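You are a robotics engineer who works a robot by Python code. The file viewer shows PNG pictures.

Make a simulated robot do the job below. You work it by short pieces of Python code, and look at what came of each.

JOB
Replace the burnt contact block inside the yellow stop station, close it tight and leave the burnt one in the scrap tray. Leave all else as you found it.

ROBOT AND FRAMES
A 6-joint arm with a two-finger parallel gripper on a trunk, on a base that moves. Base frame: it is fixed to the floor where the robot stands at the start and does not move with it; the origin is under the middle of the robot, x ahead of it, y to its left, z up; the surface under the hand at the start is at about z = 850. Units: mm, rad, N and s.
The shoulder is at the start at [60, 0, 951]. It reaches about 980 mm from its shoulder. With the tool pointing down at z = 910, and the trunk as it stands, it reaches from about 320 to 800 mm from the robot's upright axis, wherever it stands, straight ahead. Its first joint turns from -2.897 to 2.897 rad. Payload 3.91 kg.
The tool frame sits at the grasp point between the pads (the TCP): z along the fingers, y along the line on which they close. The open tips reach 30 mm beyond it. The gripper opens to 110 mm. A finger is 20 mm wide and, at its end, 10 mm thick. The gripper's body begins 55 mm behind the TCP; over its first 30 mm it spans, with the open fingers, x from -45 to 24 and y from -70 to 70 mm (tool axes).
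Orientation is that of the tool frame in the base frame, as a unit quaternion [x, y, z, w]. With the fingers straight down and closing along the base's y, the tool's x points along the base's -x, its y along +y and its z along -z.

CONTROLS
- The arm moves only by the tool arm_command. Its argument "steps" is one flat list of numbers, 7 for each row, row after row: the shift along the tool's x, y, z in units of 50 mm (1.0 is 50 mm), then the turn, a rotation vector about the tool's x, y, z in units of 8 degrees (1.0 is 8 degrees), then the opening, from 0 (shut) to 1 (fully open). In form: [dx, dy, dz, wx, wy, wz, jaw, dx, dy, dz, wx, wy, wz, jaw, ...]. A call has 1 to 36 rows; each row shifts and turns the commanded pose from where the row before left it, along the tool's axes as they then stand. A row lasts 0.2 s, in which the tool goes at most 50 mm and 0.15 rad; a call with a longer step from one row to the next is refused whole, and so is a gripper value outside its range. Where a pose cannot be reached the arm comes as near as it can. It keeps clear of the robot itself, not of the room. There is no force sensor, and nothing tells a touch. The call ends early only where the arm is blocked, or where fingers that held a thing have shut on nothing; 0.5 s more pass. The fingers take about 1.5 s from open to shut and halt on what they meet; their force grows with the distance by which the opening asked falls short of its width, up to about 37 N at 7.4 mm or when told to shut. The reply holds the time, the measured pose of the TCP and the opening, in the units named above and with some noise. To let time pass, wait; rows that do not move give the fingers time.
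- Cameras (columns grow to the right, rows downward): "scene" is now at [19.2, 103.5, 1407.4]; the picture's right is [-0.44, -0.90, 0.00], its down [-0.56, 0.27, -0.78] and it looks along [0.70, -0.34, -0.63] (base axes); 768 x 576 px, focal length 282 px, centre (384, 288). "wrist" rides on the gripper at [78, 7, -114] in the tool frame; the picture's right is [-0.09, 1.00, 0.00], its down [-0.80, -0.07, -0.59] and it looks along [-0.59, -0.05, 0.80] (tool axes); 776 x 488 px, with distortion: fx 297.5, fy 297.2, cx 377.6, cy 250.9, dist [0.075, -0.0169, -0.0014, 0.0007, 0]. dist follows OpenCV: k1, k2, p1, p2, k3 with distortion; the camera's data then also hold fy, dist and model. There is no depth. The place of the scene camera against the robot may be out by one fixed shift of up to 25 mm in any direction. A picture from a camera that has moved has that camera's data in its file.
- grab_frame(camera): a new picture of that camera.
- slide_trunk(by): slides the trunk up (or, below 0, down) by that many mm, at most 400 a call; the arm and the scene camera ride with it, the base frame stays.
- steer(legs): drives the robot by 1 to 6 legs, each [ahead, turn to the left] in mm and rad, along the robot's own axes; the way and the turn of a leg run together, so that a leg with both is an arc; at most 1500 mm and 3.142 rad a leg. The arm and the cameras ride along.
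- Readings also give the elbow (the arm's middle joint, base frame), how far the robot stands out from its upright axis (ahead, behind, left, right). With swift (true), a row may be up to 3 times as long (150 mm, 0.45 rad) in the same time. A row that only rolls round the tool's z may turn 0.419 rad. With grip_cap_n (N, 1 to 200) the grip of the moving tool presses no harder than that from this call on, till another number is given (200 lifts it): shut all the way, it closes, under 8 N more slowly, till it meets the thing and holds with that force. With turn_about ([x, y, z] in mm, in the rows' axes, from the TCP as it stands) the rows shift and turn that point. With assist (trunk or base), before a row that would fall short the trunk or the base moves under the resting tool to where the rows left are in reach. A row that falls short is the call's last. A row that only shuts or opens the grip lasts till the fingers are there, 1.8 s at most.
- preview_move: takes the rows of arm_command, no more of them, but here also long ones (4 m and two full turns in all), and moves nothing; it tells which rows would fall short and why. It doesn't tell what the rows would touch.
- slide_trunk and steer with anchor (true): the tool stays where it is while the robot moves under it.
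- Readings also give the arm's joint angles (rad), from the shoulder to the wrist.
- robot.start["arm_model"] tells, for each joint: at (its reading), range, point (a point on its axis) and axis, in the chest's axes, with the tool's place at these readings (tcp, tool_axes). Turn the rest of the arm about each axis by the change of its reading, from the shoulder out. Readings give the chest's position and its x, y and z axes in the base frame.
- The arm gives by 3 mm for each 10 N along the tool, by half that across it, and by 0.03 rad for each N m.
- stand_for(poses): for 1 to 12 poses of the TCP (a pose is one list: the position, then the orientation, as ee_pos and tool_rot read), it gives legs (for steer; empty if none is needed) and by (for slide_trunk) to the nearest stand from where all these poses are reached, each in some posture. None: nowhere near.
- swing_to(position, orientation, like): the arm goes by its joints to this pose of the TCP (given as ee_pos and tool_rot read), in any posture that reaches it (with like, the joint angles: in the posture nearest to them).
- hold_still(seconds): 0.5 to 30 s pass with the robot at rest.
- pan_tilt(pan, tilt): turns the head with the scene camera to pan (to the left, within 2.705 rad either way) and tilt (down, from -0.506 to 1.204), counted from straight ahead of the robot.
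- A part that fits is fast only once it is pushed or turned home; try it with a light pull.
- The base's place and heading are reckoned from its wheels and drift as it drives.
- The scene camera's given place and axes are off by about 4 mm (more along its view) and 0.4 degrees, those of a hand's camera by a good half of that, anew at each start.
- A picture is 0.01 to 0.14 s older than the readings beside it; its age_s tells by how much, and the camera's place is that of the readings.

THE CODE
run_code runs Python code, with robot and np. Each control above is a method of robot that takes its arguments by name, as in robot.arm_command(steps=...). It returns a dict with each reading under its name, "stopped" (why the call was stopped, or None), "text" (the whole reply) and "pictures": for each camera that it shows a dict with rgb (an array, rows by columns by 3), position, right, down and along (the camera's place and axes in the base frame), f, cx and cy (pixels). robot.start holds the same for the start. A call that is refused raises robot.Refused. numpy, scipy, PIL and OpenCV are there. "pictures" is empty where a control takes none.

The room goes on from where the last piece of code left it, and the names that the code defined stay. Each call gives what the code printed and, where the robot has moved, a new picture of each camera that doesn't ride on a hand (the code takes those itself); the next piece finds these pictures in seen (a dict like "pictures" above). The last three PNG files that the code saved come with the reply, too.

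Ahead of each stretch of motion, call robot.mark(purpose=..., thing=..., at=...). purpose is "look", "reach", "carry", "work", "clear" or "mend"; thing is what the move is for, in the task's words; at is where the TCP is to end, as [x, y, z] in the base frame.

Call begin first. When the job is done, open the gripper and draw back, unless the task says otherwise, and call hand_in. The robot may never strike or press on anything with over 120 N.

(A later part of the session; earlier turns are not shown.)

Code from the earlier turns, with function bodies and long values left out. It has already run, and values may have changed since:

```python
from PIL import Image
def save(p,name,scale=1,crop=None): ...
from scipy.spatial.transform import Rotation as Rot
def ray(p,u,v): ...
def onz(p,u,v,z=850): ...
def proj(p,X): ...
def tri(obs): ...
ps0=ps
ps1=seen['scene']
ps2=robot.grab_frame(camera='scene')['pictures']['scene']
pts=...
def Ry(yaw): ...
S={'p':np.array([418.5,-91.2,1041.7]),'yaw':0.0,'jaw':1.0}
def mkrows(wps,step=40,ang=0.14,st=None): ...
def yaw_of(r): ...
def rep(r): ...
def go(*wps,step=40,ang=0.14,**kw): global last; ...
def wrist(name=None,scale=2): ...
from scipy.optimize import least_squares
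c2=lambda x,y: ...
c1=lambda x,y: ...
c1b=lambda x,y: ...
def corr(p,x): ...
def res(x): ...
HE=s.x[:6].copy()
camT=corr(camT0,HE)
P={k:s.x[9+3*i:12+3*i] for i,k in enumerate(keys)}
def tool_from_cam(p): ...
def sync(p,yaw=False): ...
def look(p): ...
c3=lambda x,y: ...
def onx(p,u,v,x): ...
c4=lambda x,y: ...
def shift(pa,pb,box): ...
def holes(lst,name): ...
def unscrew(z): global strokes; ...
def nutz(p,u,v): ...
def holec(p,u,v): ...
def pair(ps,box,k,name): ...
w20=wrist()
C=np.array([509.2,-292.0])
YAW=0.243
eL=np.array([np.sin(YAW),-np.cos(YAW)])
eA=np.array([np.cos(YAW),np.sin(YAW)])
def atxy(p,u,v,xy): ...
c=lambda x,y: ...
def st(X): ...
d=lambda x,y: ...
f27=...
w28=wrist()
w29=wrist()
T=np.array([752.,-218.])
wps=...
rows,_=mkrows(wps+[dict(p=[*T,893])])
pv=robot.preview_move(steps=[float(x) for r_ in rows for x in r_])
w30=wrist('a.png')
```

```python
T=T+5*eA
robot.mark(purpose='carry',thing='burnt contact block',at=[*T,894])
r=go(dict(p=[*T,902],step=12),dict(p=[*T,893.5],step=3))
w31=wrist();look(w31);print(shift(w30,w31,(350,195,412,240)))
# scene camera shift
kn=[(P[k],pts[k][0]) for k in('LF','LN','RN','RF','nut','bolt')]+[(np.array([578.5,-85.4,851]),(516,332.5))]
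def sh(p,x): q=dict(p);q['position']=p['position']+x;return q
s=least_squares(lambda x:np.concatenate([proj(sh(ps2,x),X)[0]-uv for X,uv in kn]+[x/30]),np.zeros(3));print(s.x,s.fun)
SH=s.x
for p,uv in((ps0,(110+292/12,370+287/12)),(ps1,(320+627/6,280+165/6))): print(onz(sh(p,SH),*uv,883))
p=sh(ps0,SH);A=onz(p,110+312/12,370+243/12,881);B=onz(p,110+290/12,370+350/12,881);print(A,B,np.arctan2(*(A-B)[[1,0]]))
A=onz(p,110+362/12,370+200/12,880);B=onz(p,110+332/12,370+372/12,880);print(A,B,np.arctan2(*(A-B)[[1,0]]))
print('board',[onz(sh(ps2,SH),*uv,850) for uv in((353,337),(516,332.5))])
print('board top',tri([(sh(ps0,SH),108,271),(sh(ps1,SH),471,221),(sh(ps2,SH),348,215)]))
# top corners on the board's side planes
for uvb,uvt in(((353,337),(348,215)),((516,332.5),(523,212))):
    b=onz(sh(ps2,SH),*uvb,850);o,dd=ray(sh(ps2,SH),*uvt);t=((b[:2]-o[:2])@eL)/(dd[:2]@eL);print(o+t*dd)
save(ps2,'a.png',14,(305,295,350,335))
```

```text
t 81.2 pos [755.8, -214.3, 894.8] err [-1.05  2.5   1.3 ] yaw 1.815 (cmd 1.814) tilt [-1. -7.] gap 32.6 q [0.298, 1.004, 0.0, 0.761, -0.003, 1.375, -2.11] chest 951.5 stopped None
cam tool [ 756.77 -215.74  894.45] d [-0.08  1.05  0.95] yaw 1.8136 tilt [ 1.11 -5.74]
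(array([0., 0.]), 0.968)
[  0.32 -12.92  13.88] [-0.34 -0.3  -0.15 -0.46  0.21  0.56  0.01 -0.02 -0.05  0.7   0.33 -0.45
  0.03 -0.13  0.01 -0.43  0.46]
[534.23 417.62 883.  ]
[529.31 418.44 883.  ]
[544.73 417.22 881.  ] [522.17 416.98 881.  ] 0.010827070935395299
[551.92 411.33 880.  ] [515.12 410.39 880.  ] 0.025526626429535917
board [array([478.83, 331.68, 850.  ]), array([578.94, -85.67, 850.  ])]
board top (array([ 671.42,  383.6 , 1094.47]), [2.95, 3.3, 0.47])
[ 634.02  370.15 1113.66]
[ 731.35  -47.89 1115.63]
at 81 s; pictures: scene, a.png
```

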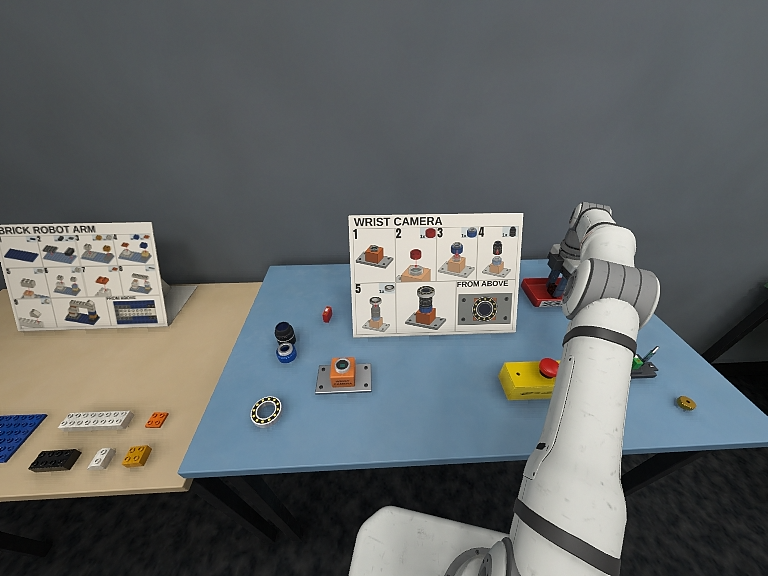

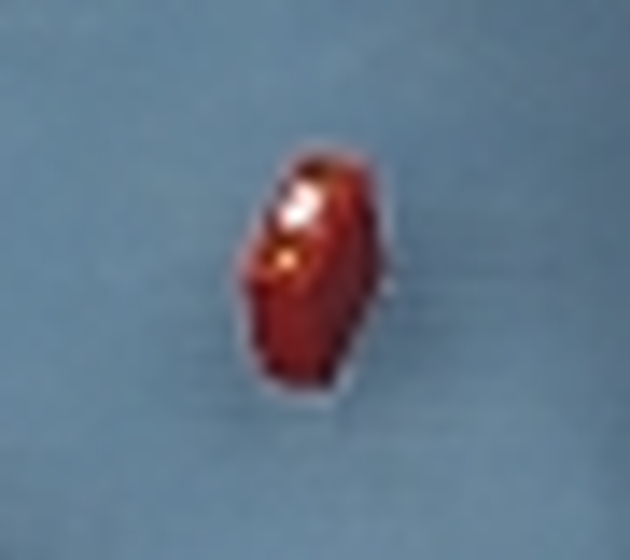

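```python
from PIL import ImageDraw
def overlay(p,box,k,polys,name):
    im=Image.fromarray(np.asarray(p['rgb']).astype(np.uint8)).crop(box);im=im.resize((im.width*k,im.height*k),Image.LANCZOS);dr=ImageDraw.Draw(im)
    for X,col in polys:
        uv=(proj(p,X)-box[:2])*k
        if len(uv)==1: dr.ellipse([uv[0,0]-3,uv[0,1]-3,uv[0,0]+3,uv[0,1]+3],outline=col)
        else: dr.line([tuple(a) for a in uv],fill=col,width=1)
    im.save(name)
def circ(c,r): t=np.linspace(0,2*np.pi,41);return np.array(c)+np.stack([r*np.cos(t),r*np.sin(t),0*t],1)
def handpolys(t,yaw,q1):
    R=Ry(yaw);ax=np.array([np.sin(q1),np.cos(q1),0]);w=t+[0,0,205]
    out=[(np.array([w-50*ax,w+50*ax]),'red'),(circ(t+[0,0,135],45),'cyan'),(circ(w,50),'lime')]
    for z in(-55,-85): out.append((t+R.apply([[-45,-70,z],[24,-70,z],[24,70,z],[-45,70,z],[-45,-70,z]]),'yellow'))
    return out
overlay(sh(seen['scene'],SH),(520,170,680,320),6,handpolys(np.array([756.8,-215.7,894.5]),1.814,0.298),'a.png')
overlay(sh(ps2,SH),(500,160,700,360),5,handpolys(np.array([420,-92.4,1041.6]),0,0.248),'b.png')
print([onz(sh(ps2,SH),*uv,850) for uv in((287,343),(287,358),(343,382))])
```

```text
[array([426.57, 490.75, 850.  ]), array([384.13, 469.86, 850.  ]), array([349.18, 317.16, 850.  ])]
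at 81 s; pictures: a.png, b.png
```

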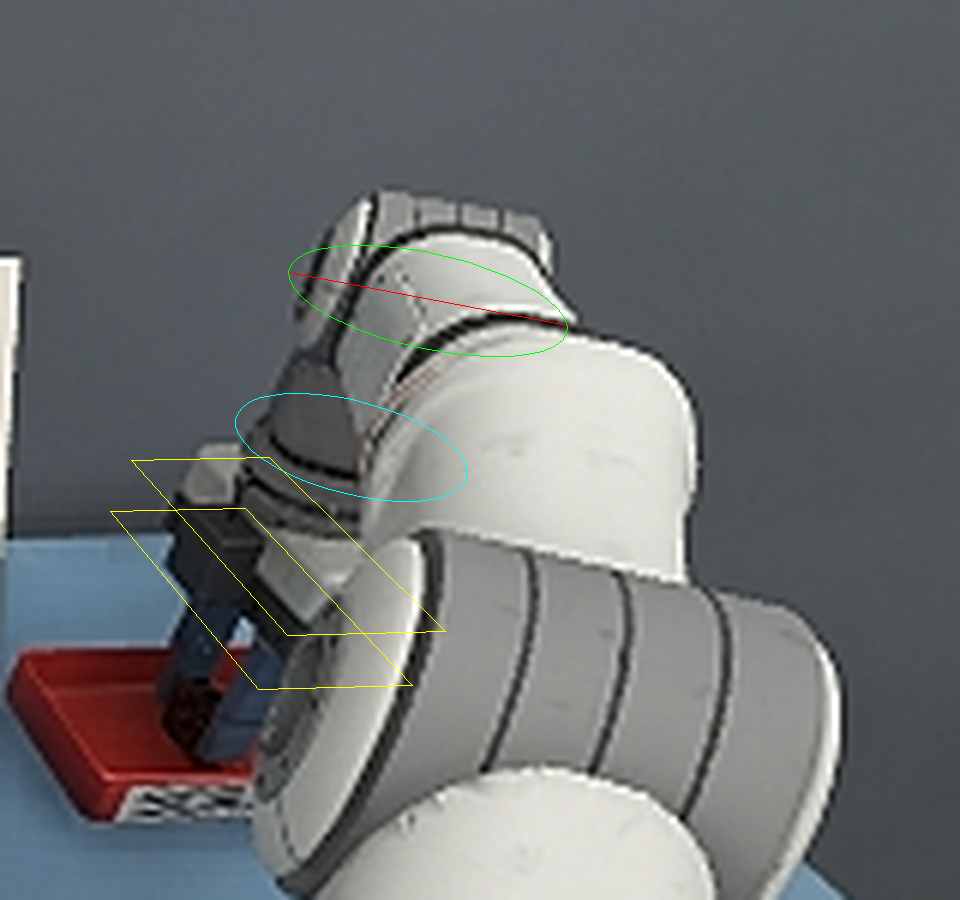

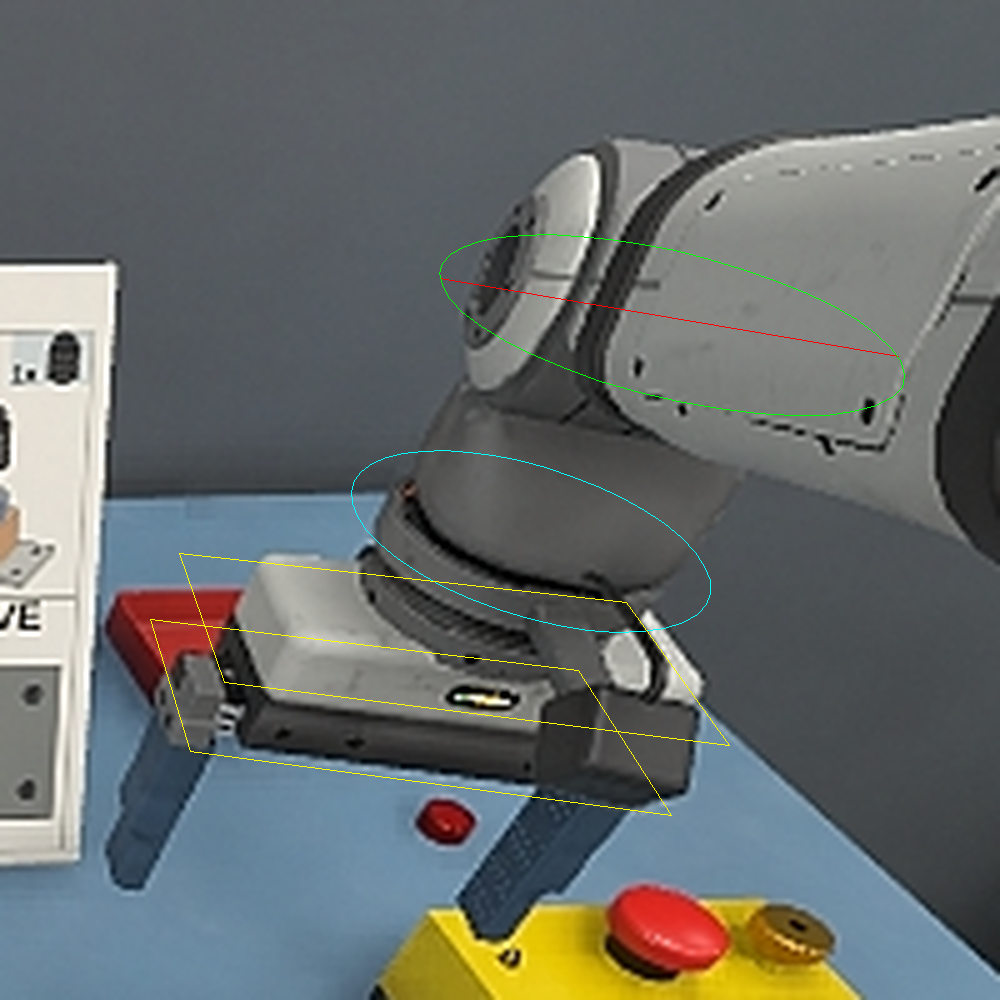

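```python
from scipy.interpolate import PchipInterpolator
def spline(ptsl,yaw=None,gap=None,step=45,y0=0.0,y1=1.0,ang=0.148):
    Pn=np.array([S['p']]+[np.array(p,float) for p in ptsl]);s=np.r_[0,np.cumsum(np.linalg.norm(np.diff(Pn,axis=0),axis=1))]
    f=PchipInterpolator(s,Pn);ss=np.linspace(0,s[-1],2001);Q=f(ss)
    ya=S['yaw'];yb=ya if yaw is None else yaw;ga=S['jaw']*110;gb=ga if gap is None else gap
    Y=ya+(yb-ya)*np.clip((ss/s[-1]-y0)/(y1-y0),0,1)
    cost=np.r_[0,np.cumsum(np.maximum(np.linalg.norm(np.diff(Q,axis=0),axis=1)/step,abs(np.diff(Y))/ang))]
    n=int(np.ceil(cost[-1]*1.005));out=[]
    for i in range(1,n+1):
        si=np.interp(cost[-1]*i/n,cost,ss)
        out.append(dict(p=f(si),yaw=float(np.interp(si,ss,Y)),gap=ga+(gb-ga)*np.clip((i/n-0.3)/0.5,0,1),step=50,ang=0.15))
    return out
robot.mark(purpose='clear',thing='burnt contact block',at=[*T,935])
r=go(dict(gap=48,now=True))
r=go(dict(p=[*T,930],step=20))
w32=wrist('b.png',1.5)
SP=np.array([532.,417.])
wps=spline([[735,-218,965],[660,-212,992],[560,-165,1000],[505,-30,1000],[440,250,1000],[455,375,995],[505,425,980],[525,422,960]],yaw=-1.55,gap=56,y0=0.05,y1=0.88)
rows,_=mkrows(wps);print(len(rows))
print(robot.preview_move(steps=[float(x) for r_ in rows for x in r_])['text'])
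robot.mark(purpose='reach',thing='new contact block',at=[*SP,892])
r=go(*wps)
w33=wrist('a.png');look(w33)
```

```text
t 81.9 pos [755.7, -215.0, 893.3] err [-1.15  1.8  -0.2 ] yaw 1.815 (cmd 1.814) tilt [-1. -4.] gap 47.9 q [0.298, 1.005, 0.0, 0.763, -0.003, 1.372, -2.11] chest 951.4 stopped None
t 82.6 pos [757.7, -213.4, 929.4] err [ 0.85  3.4  -0.6 ] yaw 1.815 (cmd 1.814) tilt [-1. -7.] gap 47.9 q [0.297, 1.002, 0.0, 0.672, -0.003, 1.466, -2.11] chest 951.4 stopped None
27
every row is in reach
t 88.5 pos [523.8, 425.8, 959.7] err [-1.2  3.8 -0.3] yaw -1.548 (cmd -1.550) tilt [-3.  3.] gap 56.9 q [-0.742, 0.635, 0.0, 1.269, 0.003, 1.239, 2.288] chest 951.4 stopped None
cam tool [523.76 424.89 959.58] d [-1.24  2.89 -0.42] yaw -1.5486 tilt [-4.96  1.93]
at 88 s; pictures: scene, b.png, a.png
```

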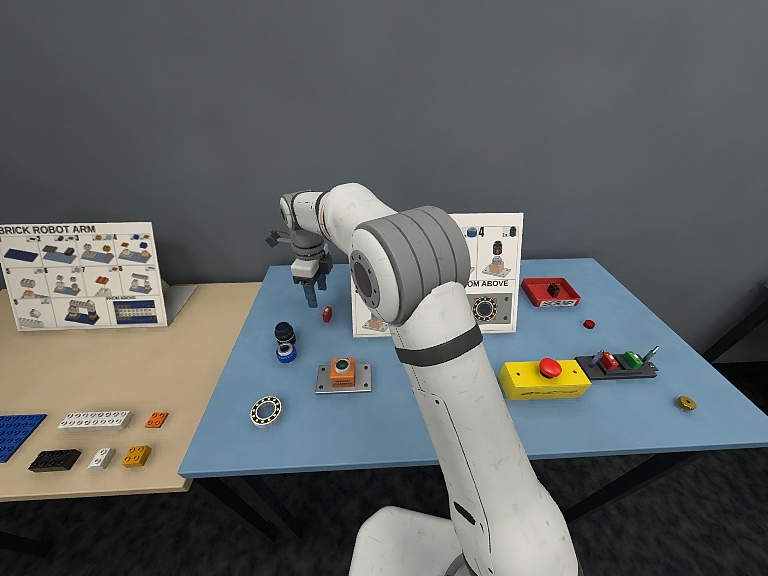

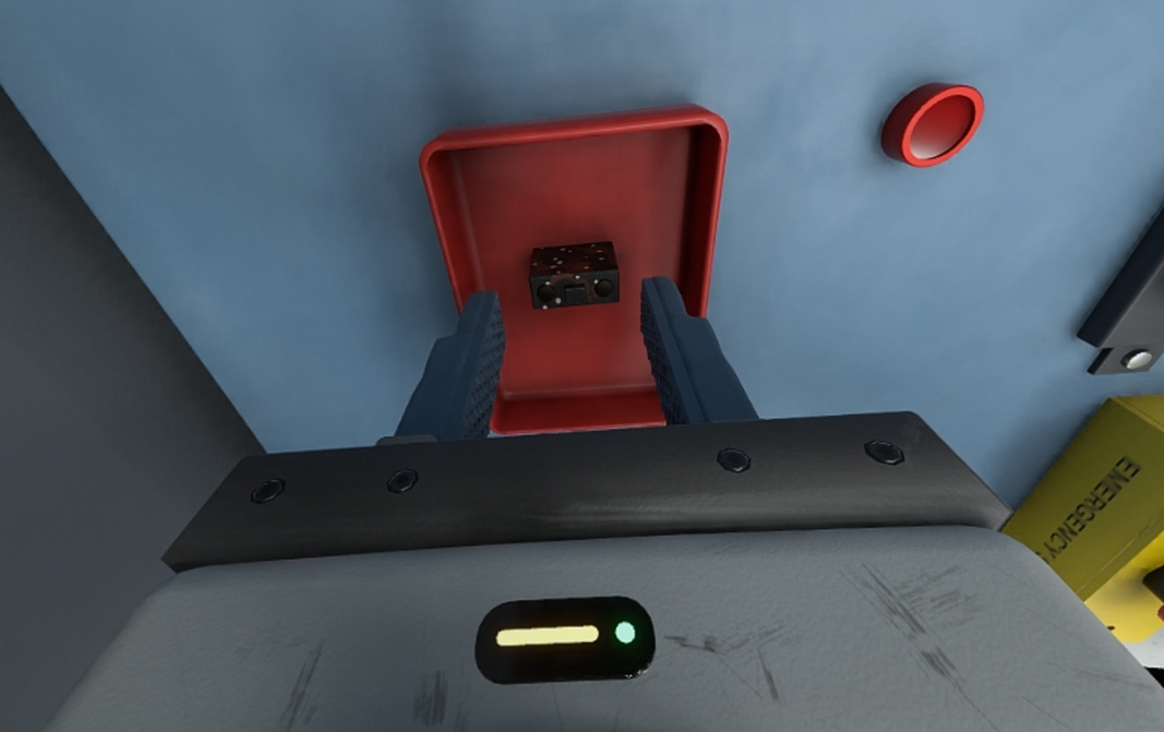

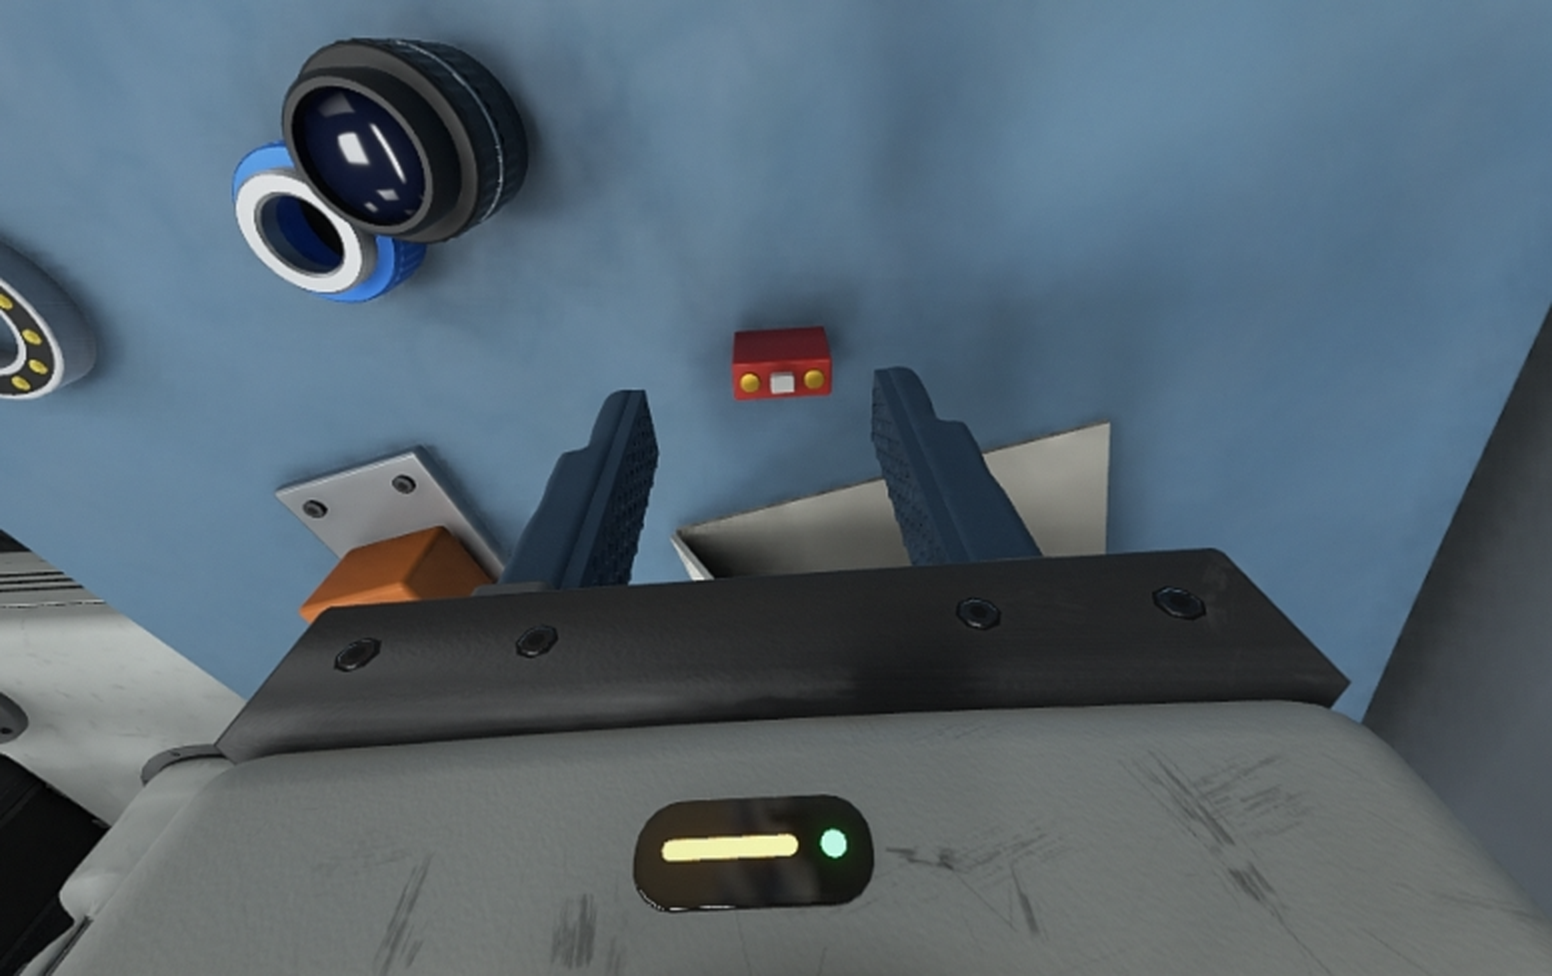

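```python
W33=corr(w33,HE)
cs=np.array([onz(W33,u/2,v/2,880.3) for u,v in[(732,364),(831,358),(735,400),(832,394)]])
print(cs,cs.mean(0),np.arctan2(*(cs[1]+cs[3]-cs[0]-cs[2])[[1,0]]))
print('board',onz(W33,670/2,536/2,850),onz(W33,1110/2,422/2,852))
def blockpolys(c,yaw,z,col='cyan'):
    a=np.array([np.cos(yaw),np.sin(yaw),0]);b=np.array([-np.sin(yaw),np.cos(yaw),0]);c=np.array([c[0],c[1],z])
    top=np.array([c+17*i*a+7*j*b for i,j in[(-1,-1),(1,-1),(1,1),(-1,1),(-1,-1)]])
    return [(top,col),(top-[0,0,30],'yellow')]
overlay(W33,(350,145,430,215),12,blockpolys(cs.mean(0),np.arctan2(*(cs[1]+cs[3]-cs[0]-cs[2])[[1,0]]),880.3),'a.png')
```

```text
[[513.5  418.1  880.3 ]
 [546.94 417.91 880.3 ]
 [513.32 404.66 880.3 ]
 [547.43 404.62 880.3 ]] [530.3  411.32 880.3 ] -0.0034023242518932545
board [473.3  319.34 850.  ] [662.49 369.19 852.  ]
at 88 s; pictures: a.png
```

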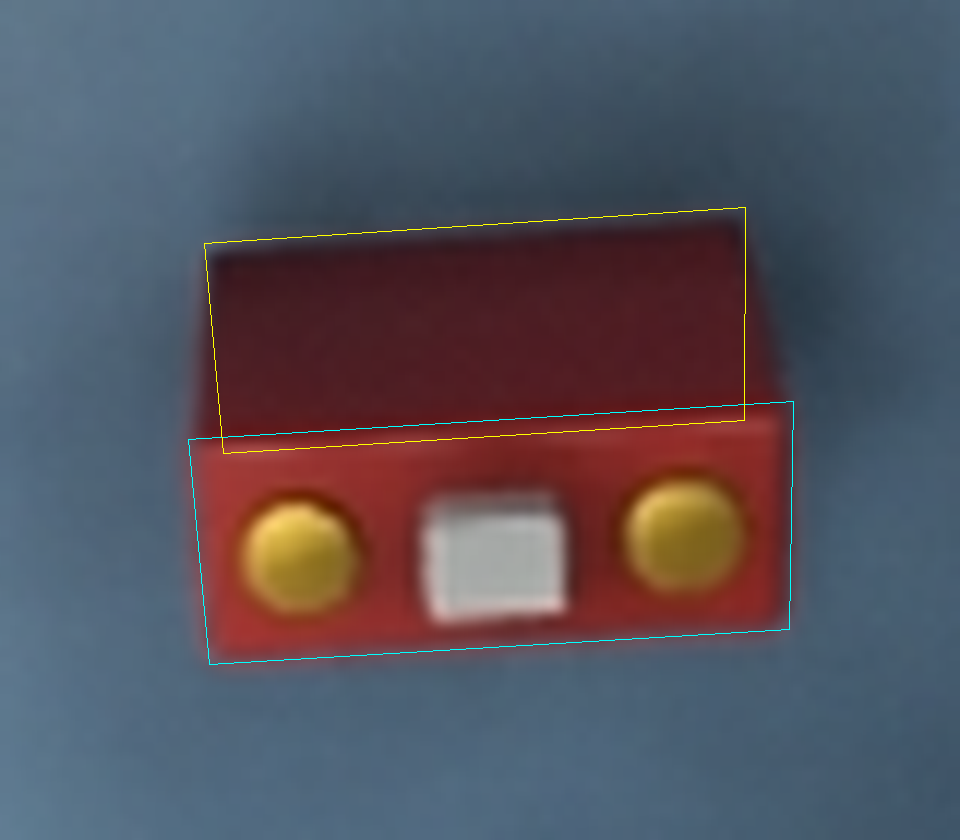

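```python
S['p']=S['p']+[-0.8,2.5,-0.4]
SP=np.array([530.3,411.2])
robot.mark(purpose='reach',thing='new contact block',at=[*SP,894.5])
r=go(dict(p=[*SP,925],yaw=-1.575,gap=50,step=20),dict(p=[*SP,894.5],step=15))
w34=wrist();look(w34)
overlay(corr(w34,HE),(310,170,450,260),9,blockpolys(SP,-0.003,880.3),'a.png')
```

```text
t 89.8 pos [531.3, 410.9, 894.0] err [ 1.  -0.3 -0.5] yaw -1.568 (cmd -1.575) tilt [-3.  3.] gap 49.9 q [-0.717, 0.675, 0.0, 1.381, 0.003, 1.086, 2.285] chest 951.4 stopped None
cam tool [531.57 410.49 894.35] d [ 1.27 -0.71 -0.15] yaw -1.5703 tilt [-2.38  0.84]
at 90 s; pictures: scene, a.png
```

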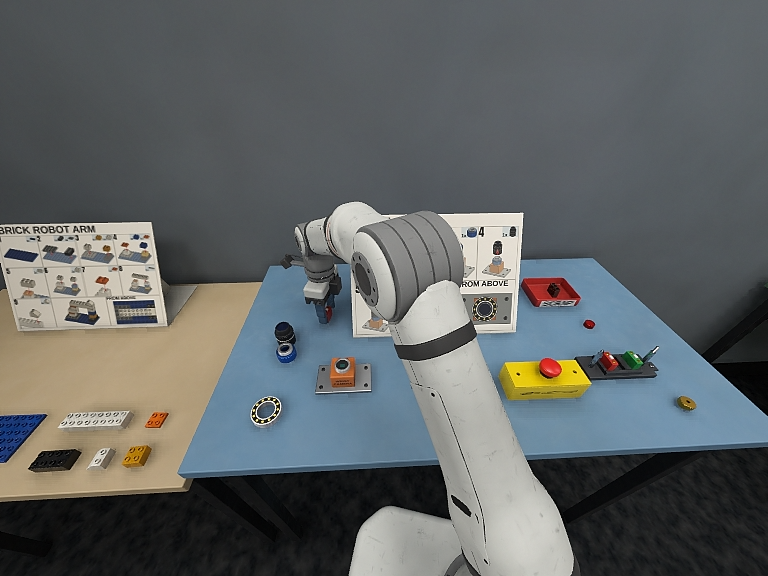

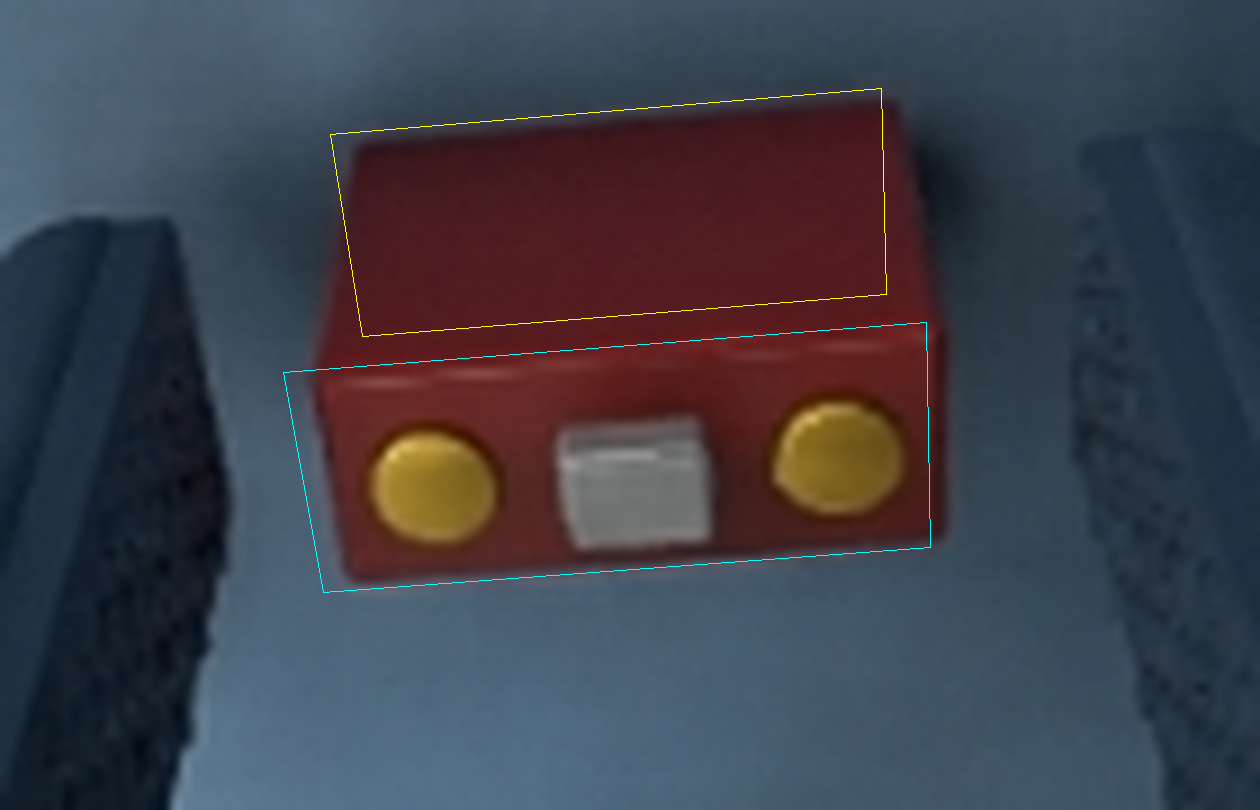

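```python
r=go(dict(gap=0,now=True))
w35=wrist();look(w35);print(shift(w34,w35,(350,200,412,236)))
assert 30<r['finger_gap']<35
YB=YAW-np.pi/2
robot.mark(purpose='carry',thing='new contact block',at=[*C,935])
wps=spline([[529,413,925],[505,412,972],[452,360,1005],[435,230,1012],[465,-60,1012],[495,-235,1005],[507,-286,985],[*C,960]],yaw=YB,step=48)
r=go(*wps,dict(p=[*C,942],step=18))
w36=wrist('a.png');look(w36);print(shift(w35,w36,(350,200,412,236)))
save(w36,'c.png',5,(280,30,480,270))
```

```text
t 90.8 pos [530.8, 410.6, 895.0] err [ 0.5 -0.6  0.5] yaw -1.568 (cmd -1.575) tilt [-3.  3.] gap 32.8 q [-0.717, 0.677, 0.0, 1.379, 0.003, 1.087, 2.285] chest 951.4 stopped None
cam tool [531.62 409.22 894.37] d [ 1.32 -1.98 -0.13] yaw -1.5701 tilt [-2.92  1.94]
(array([0.4, 0.4]), 0.921)
t 95.1 pos [509.5, -293.6, 941.7] err [ 0.3 -1.6 -0.3] yaw -1.323 (cmd -1.328) tilt [-3. -0.] gap 32.8 q [0.576, 0.421, 0.0, 1.676, -0.003, 1.045, 0.747] chest 951.4 stopped None
cam tool [ 511.41 -293.35  941.82] d [ 2.21 -1.35 -0.18] yaw -1.3243 tilt [-0.23 -1.64]
(array([ 0.2, -0.2]), 0.859)
at 95 s; pictures: scene, a.png, c.png
```

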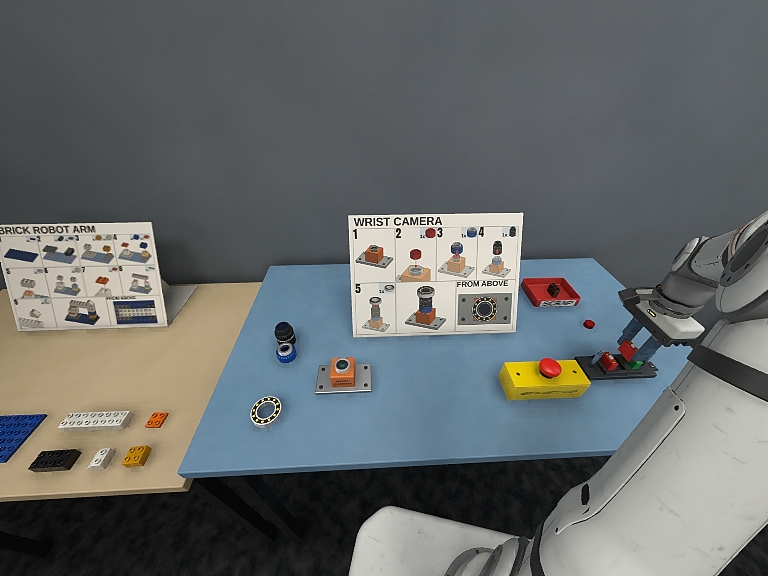

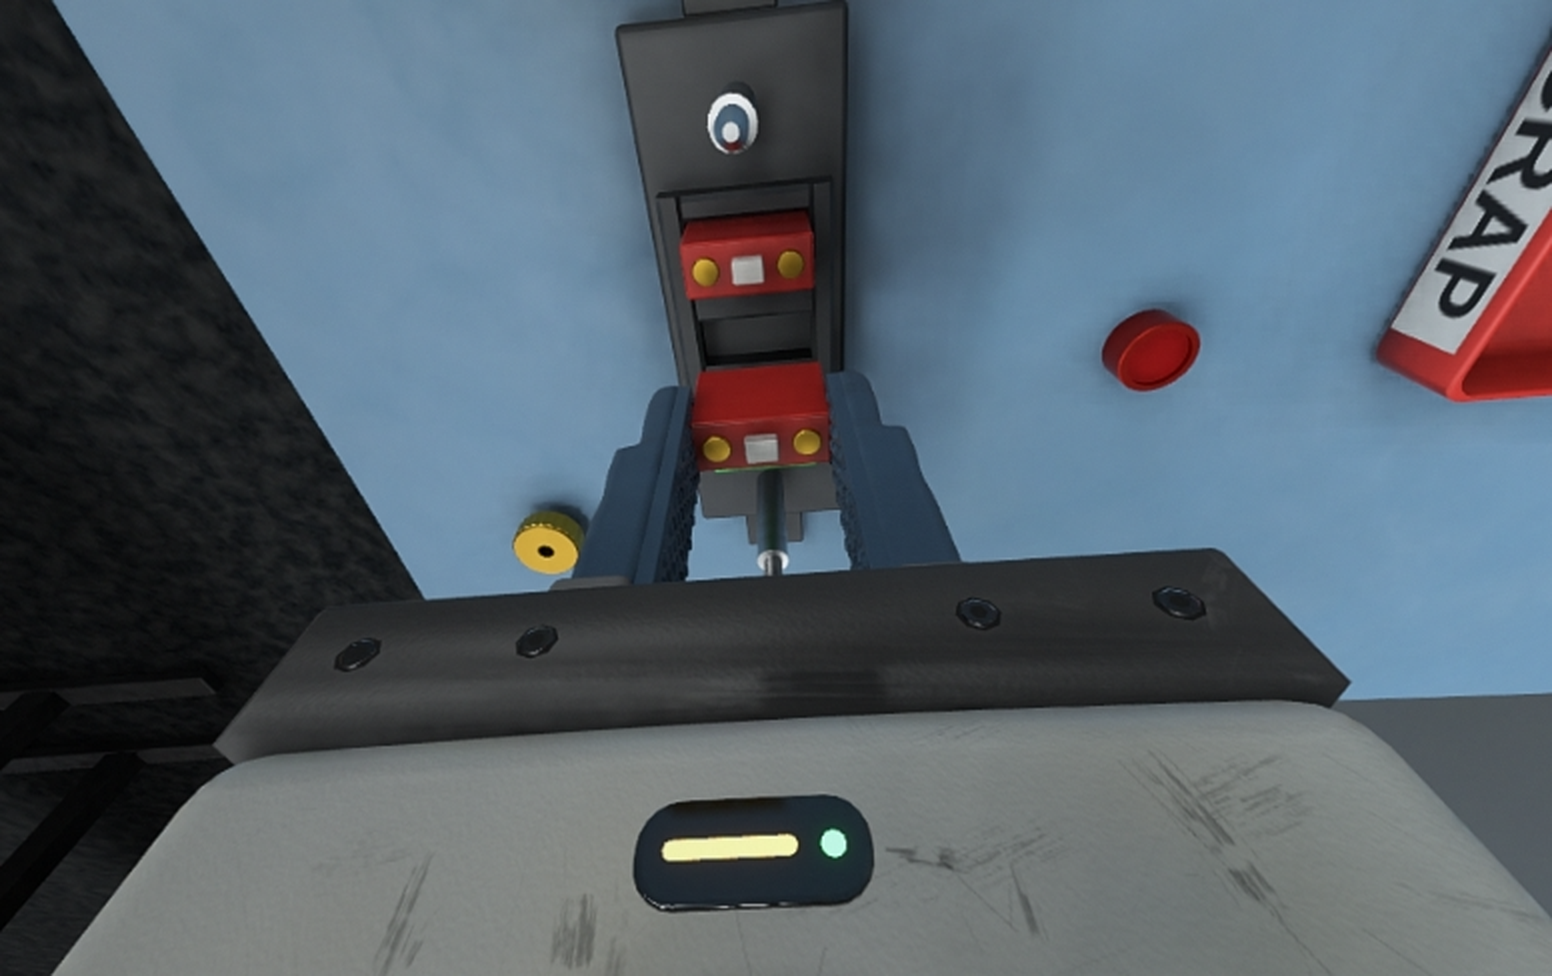

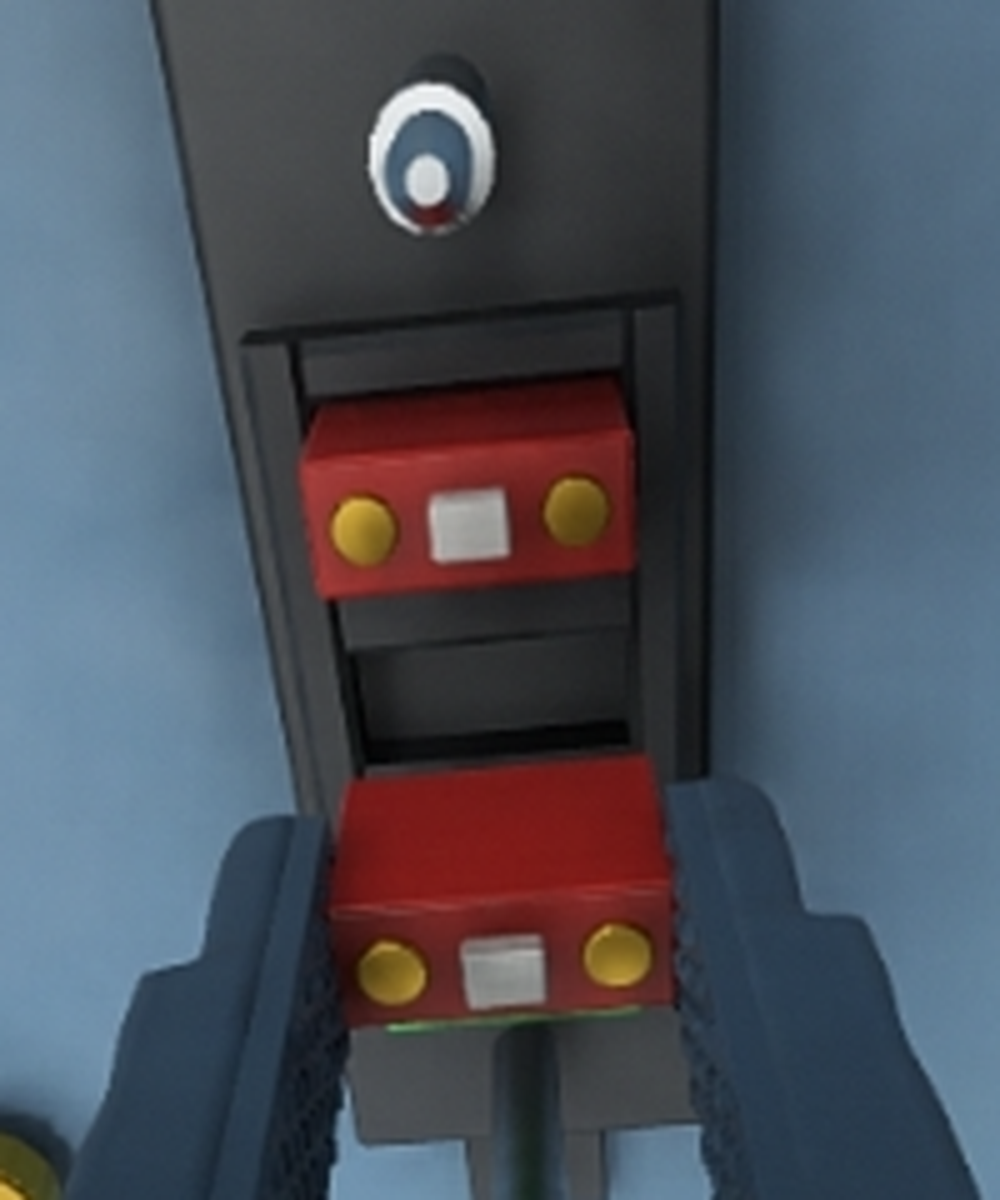

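```python
hz={'g1':12,'g2':12,'g3':12,'g4':12,'gs1':11,'gs2':11,'h1':33.5,'h2':33.5,'gp':8,'r3':12,'r4':12,'rs1':11,'rs2':11}
MOD={k:onz(camT,*f27[k],z) for k,z in hz.items()}
MOD['post']=onz(camT,*d(431,132),-9)
def fit(fs,dz0,w=1.0):
    def rs(x):
        R=Rot.from_euler('z',x[3]);return np.concatenate([proj(camT,R.apply(MOD[k])+x[:3])[0]-uv for k,uv in fs.items()]+[[(x[2]-dz0)*w*0.4]])
    s=least_squares(rs,[0,0,dz0,0]);print('pocket in tool',s.x[:3],'rot mrad %.1f'%(s.x[3]*1000),'rms %.2f'%np.sqrt(np.mean(s.fun**2)),'dz0',dz0);return s.x
f36={'g1':c(300,462),'g2':c(632,429),'g3':c(320,601),'g4':c(635,570),'gs1':c(363,530),'gs2':c(577,511),'h1':c(240,346),'h2':c(679,304),'gp':c(470,530),'post':c(432,159)}
x=fit(f36,941.8-901.8)
print('held',[onz(camT,*c(*uv),13.9) for uv in((391,972),(618,954))],'burnt',[onz(camT,*d(*uv),11) for uv in((391,838),(620,818))])
print('nut on table',onz(corr(w36,HE),546/2,551/2,866.5),onz(corr(w20,HE),*holec(w20,381,221),866.5))
```

```text
pocket in tool [ 2.96 -0.9  40.69] rot mrad 4.6 rms 0.39 dz0 40.0
held [array([ -0.02, -11.21,  13.9 ]), array([-0.03, 11.08, 13.9 ])] burnt [array([ -0.06, -11.07,  11.  ]), array([ 0.15, 11.07, 11.  ])]
nut on table [ 438.27 -394.34  866.5 ] [ 438.03 -395.74  866.5 ]
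at 95 s; pictures: none, as the robot has not moved
```

```python
def trel(dx,dy,z): p=S['p']+Ry(S['yaw']).apply([dx,dy,0]);p[2]=z;return p
p=trel(2.9,-0.85,917)
robot.mark(purpose='carry',thing='new contact block',at=[*C,904.5])
r=go(dict(p=[p[0],p[1],930],yaw=S['yaw']-0.004),dict(p=p,step=7))
w37=wrist();look(w37)
save(w37,'c.png',5,(280,60,480,290))
```

```text
t 96.1 pos [508.4, -289.9, 916.9] err [ 0.72 -0.51 -0.1 ] yaw -1.333 (cmd -1.332) tilt [-1. -2.] gap 32.8 q [0.572, 0.442, 0.0, 1.719, -0.003, 0.981, 0.761] chest 951.4 stopped None
cam tool [ 509.45 -290.8   916.82] d [ 1.77 -1.41 -0.18] yaw -1.3334 tilt [ 0.14 -0.23]
at 96 s; pictures: scene, c.png
```

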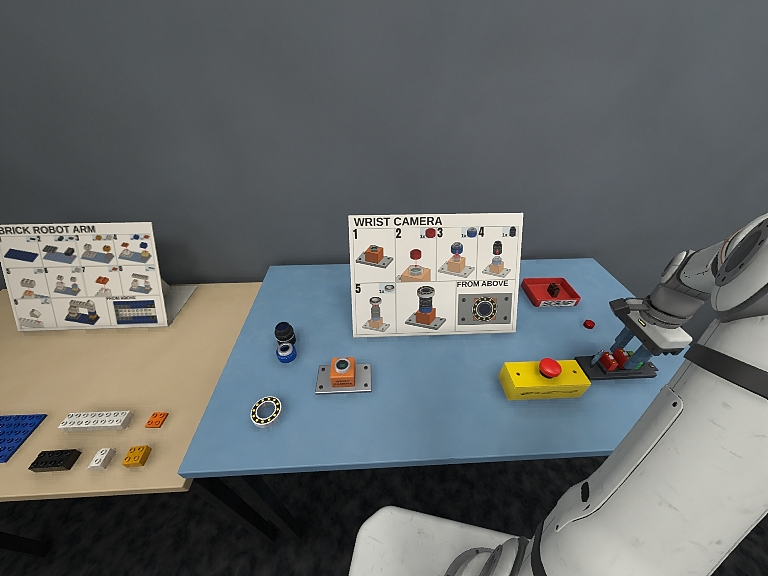

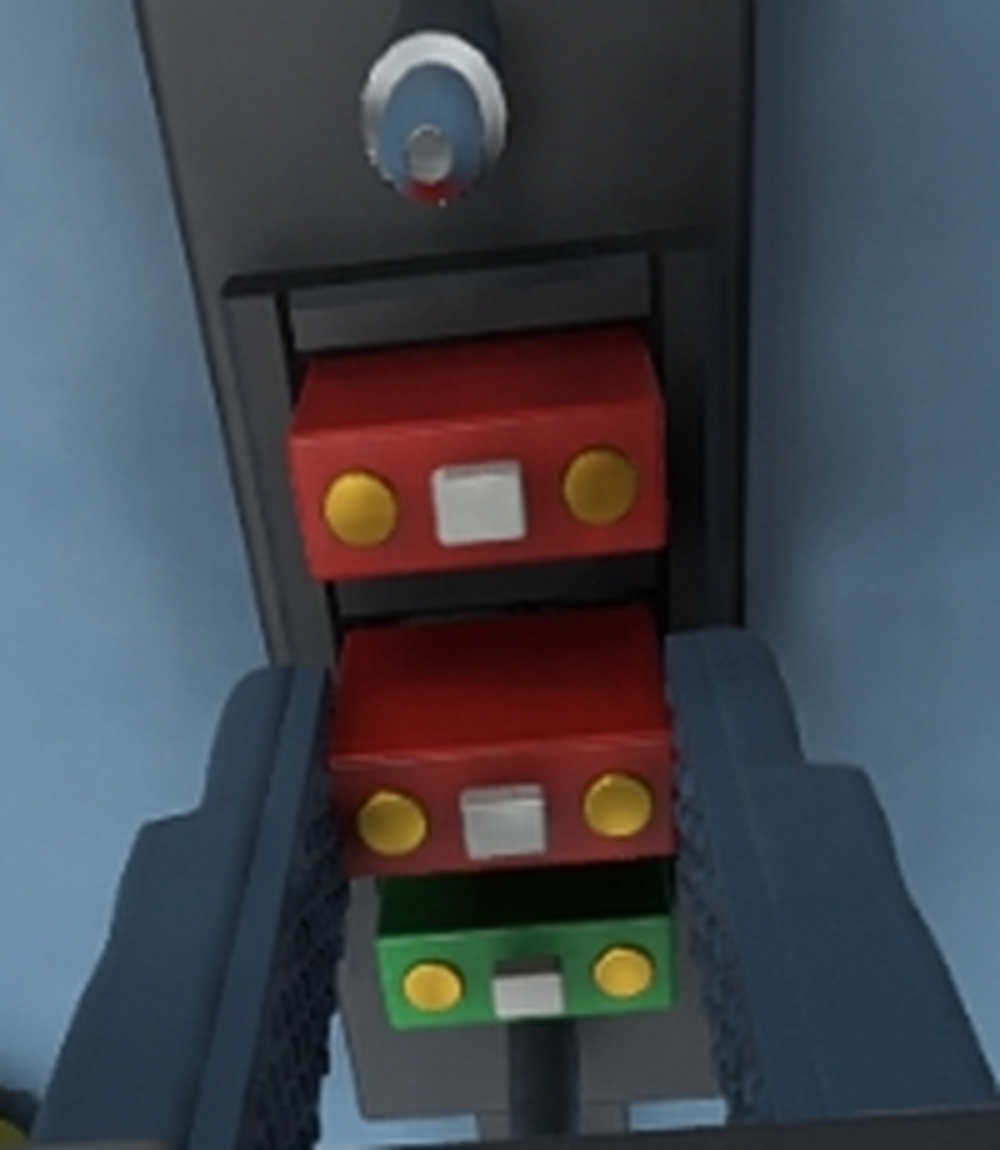

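```python
f37={'g1':d(288,439),'g2':d(663,401),'g3':d(311,583),'g4':d(667,548),'gs1':d(360,509),'gs2':d(600,486),'h1':d(221,298),'gp':d(480,510),'post':d(435,114),'r3':d(391,1031),'r4':d(673,1010),'rs1':d(433,987),'rs2':d(623,971)}
x=fit(f37,916.6-901.8)
f29={'g1':d(288,420),'g2':d(663,383),'g3':d(311,565),'g4':d(667,530),'gs1':d(361,490),'gs2':d(601,467),'h1':d(222,279),'h2':d(717,229),'gp':d(481,492),'post':d(438,88),'r3':d(390,1020),'r4':d(673,999),'rs1':d(431,974),'rs2':d(622,959)}
fit(f29,917-901.8)
```

```text
pocket in tool [-0.99  0.05 14.27] rot mrad -3.0 rms 0.22 dz0 14.800000000000068
pocket in tool [ 0.47  0.16 14.81] rot mrad 0.6 rms 0.19 dz0 15.200000000000045
at 96 s; pictures: none, as the robot has not moved
```

```python
robot.mark(purpose='work',thing='new contact block',at=[*C,904.5])
p=trel(-1.0,0.05,915)
r=go(dict(p=p,yaw=S['yaw']+0.002),dict(p=[p[0],p[1],905],step=2.5))
w38=wrist();look(w38)
def track(pa,pb,fa,keys=('gs1','gs2','gp','rs1','rs2','g1','g2','post'),h=9):
    out={}
    for k in keys:
        u,v=np.round(fa[k]).astype(int);s_,q=shift(pa,pb,(u-h,v-h,u+h,v+h))
        if q>0.8 and abs(s_).max()<11.9: out[k]=tuple(np.array(fa[k])+s_)
    return out
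print('held',shift(w37,w38,(350,212,412,234)))
save(w38,'c.png',5,(280,60,480,290))
```

```text
t 97.4 pos [508.6, -290.2, 905.8] err [0.64 0.15 0.8 ] yaw -1.333 (cmd -1.330) tilt [-1. -2.] gap 32.8 q [0.574, 0.457, 0.0, 1.726, -0.003, 0.958, 0.759] chest 951.4 stopped None
cam tool [ 509.65 -291.68  905.06] d [ 1.69 -1.33  0.06] yaw -1.3329 tilt [-1.09 -0.98]
held (array([0., 0.]), 0.996)
at 97 s; pictures: scene, c.png
```

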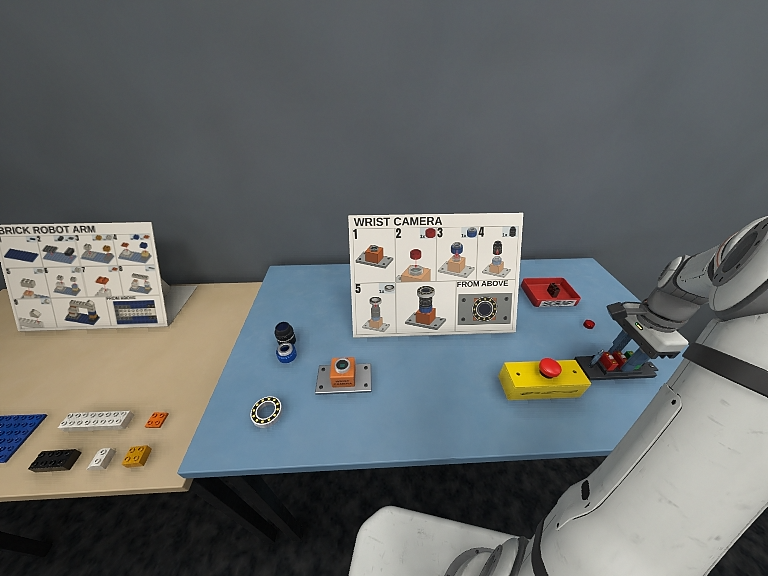

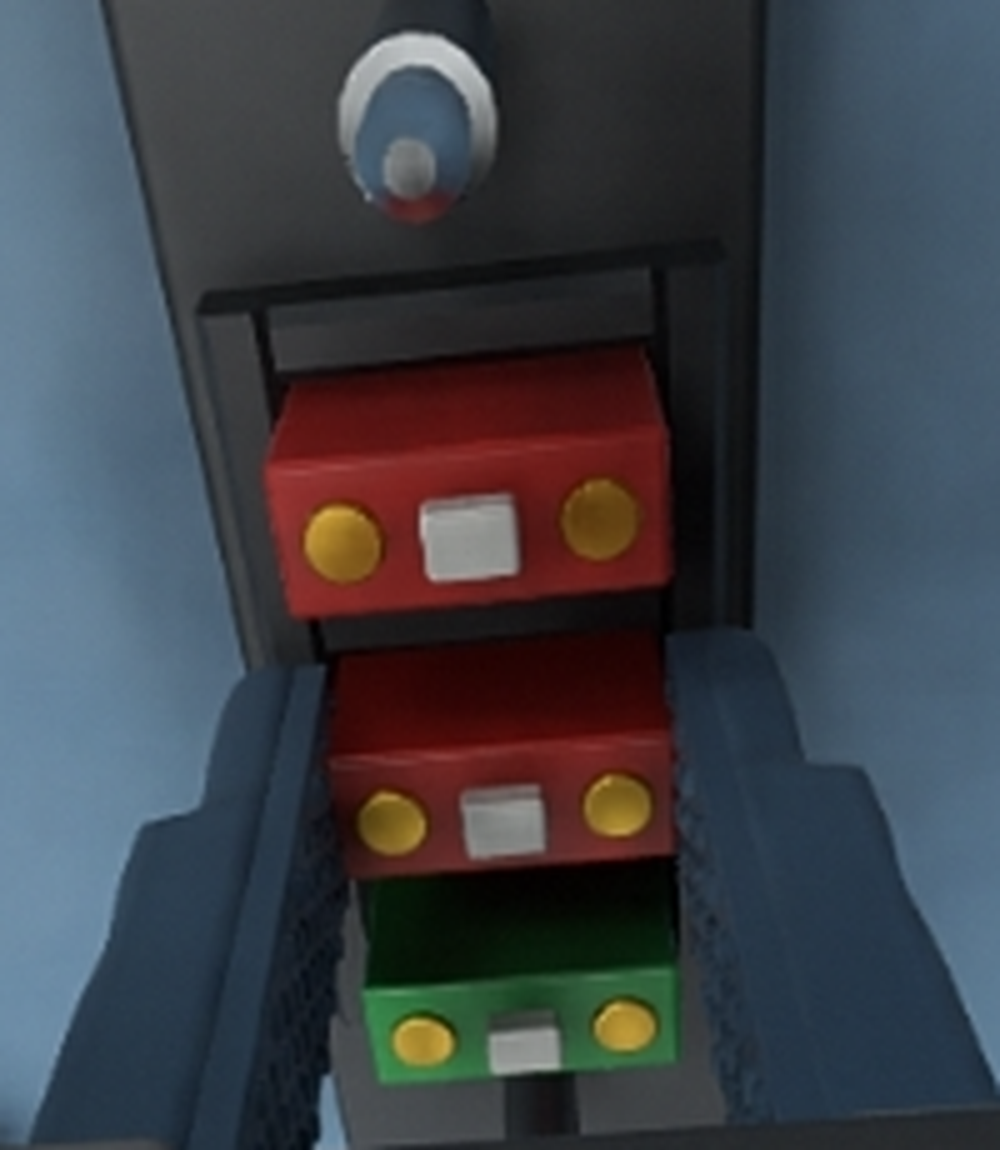

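```python
f38={'g1':d(265,467),'g2':d(668,425),'g3':d(290,621),'g4':d(672,584),'gs1':d(343,543),'gs2':d(601,519),'h1':d(196,316),'gp':d(471,544),'post':d(417,122),'r3':d(379,1085),'r4':d(678,1063),'rs1':d(423,1041),'rs2':d(625,1025)}
x=fit(f38,905.1-901.8)
p=trel(0,-0.5,898)
r=go(dict(p=p,step=2),dict(n=1))
w39=wrist();look(w39)
f39=track(w38,w39,f38);print(len(f39));fit(f39,3,0.2)
print('held',shift(w37,w39,(350,212,412,234)),'red',shift(w38,w39,(335,150,412,182)),'green',shift(w38,w39,(353,258,414,276)))
save(w39,'c.png',5,(280,60,480,290))
```

```text
pocket in tool [ 0.2  -0.55  3.19] rot mrad -3.8 rms 0.26 dz0 3.300000000000068
t 98.4 pos [508.1, -290.9, 905.8] err [ 0.62 -0.43  7.8 ] yaw -1.333 (cmd -1.330) tilt [ 1. -6.] gap 32.8 q [0.574, 0.459, 0.0, 1.726, -0.003, 0.953, 0.759] chest 950.5 stopped None
cam tool [ 510.72 -292.51  904.91] d [ 3.24 -2.04  6.91] yaw -1.3334 tilt [ 1.59 -3.79]
8
pocket in tool [ 0.1  -0.03  3.05] rot mrad -5.2 rms 0.26 dz0 3
held (array([0., 0.]), 0.996) red (array([1.2, 0.2]), 0.991) green (array([1. , 0.2]), 0.993)
at 98 s; pictures: scene, c.png
```

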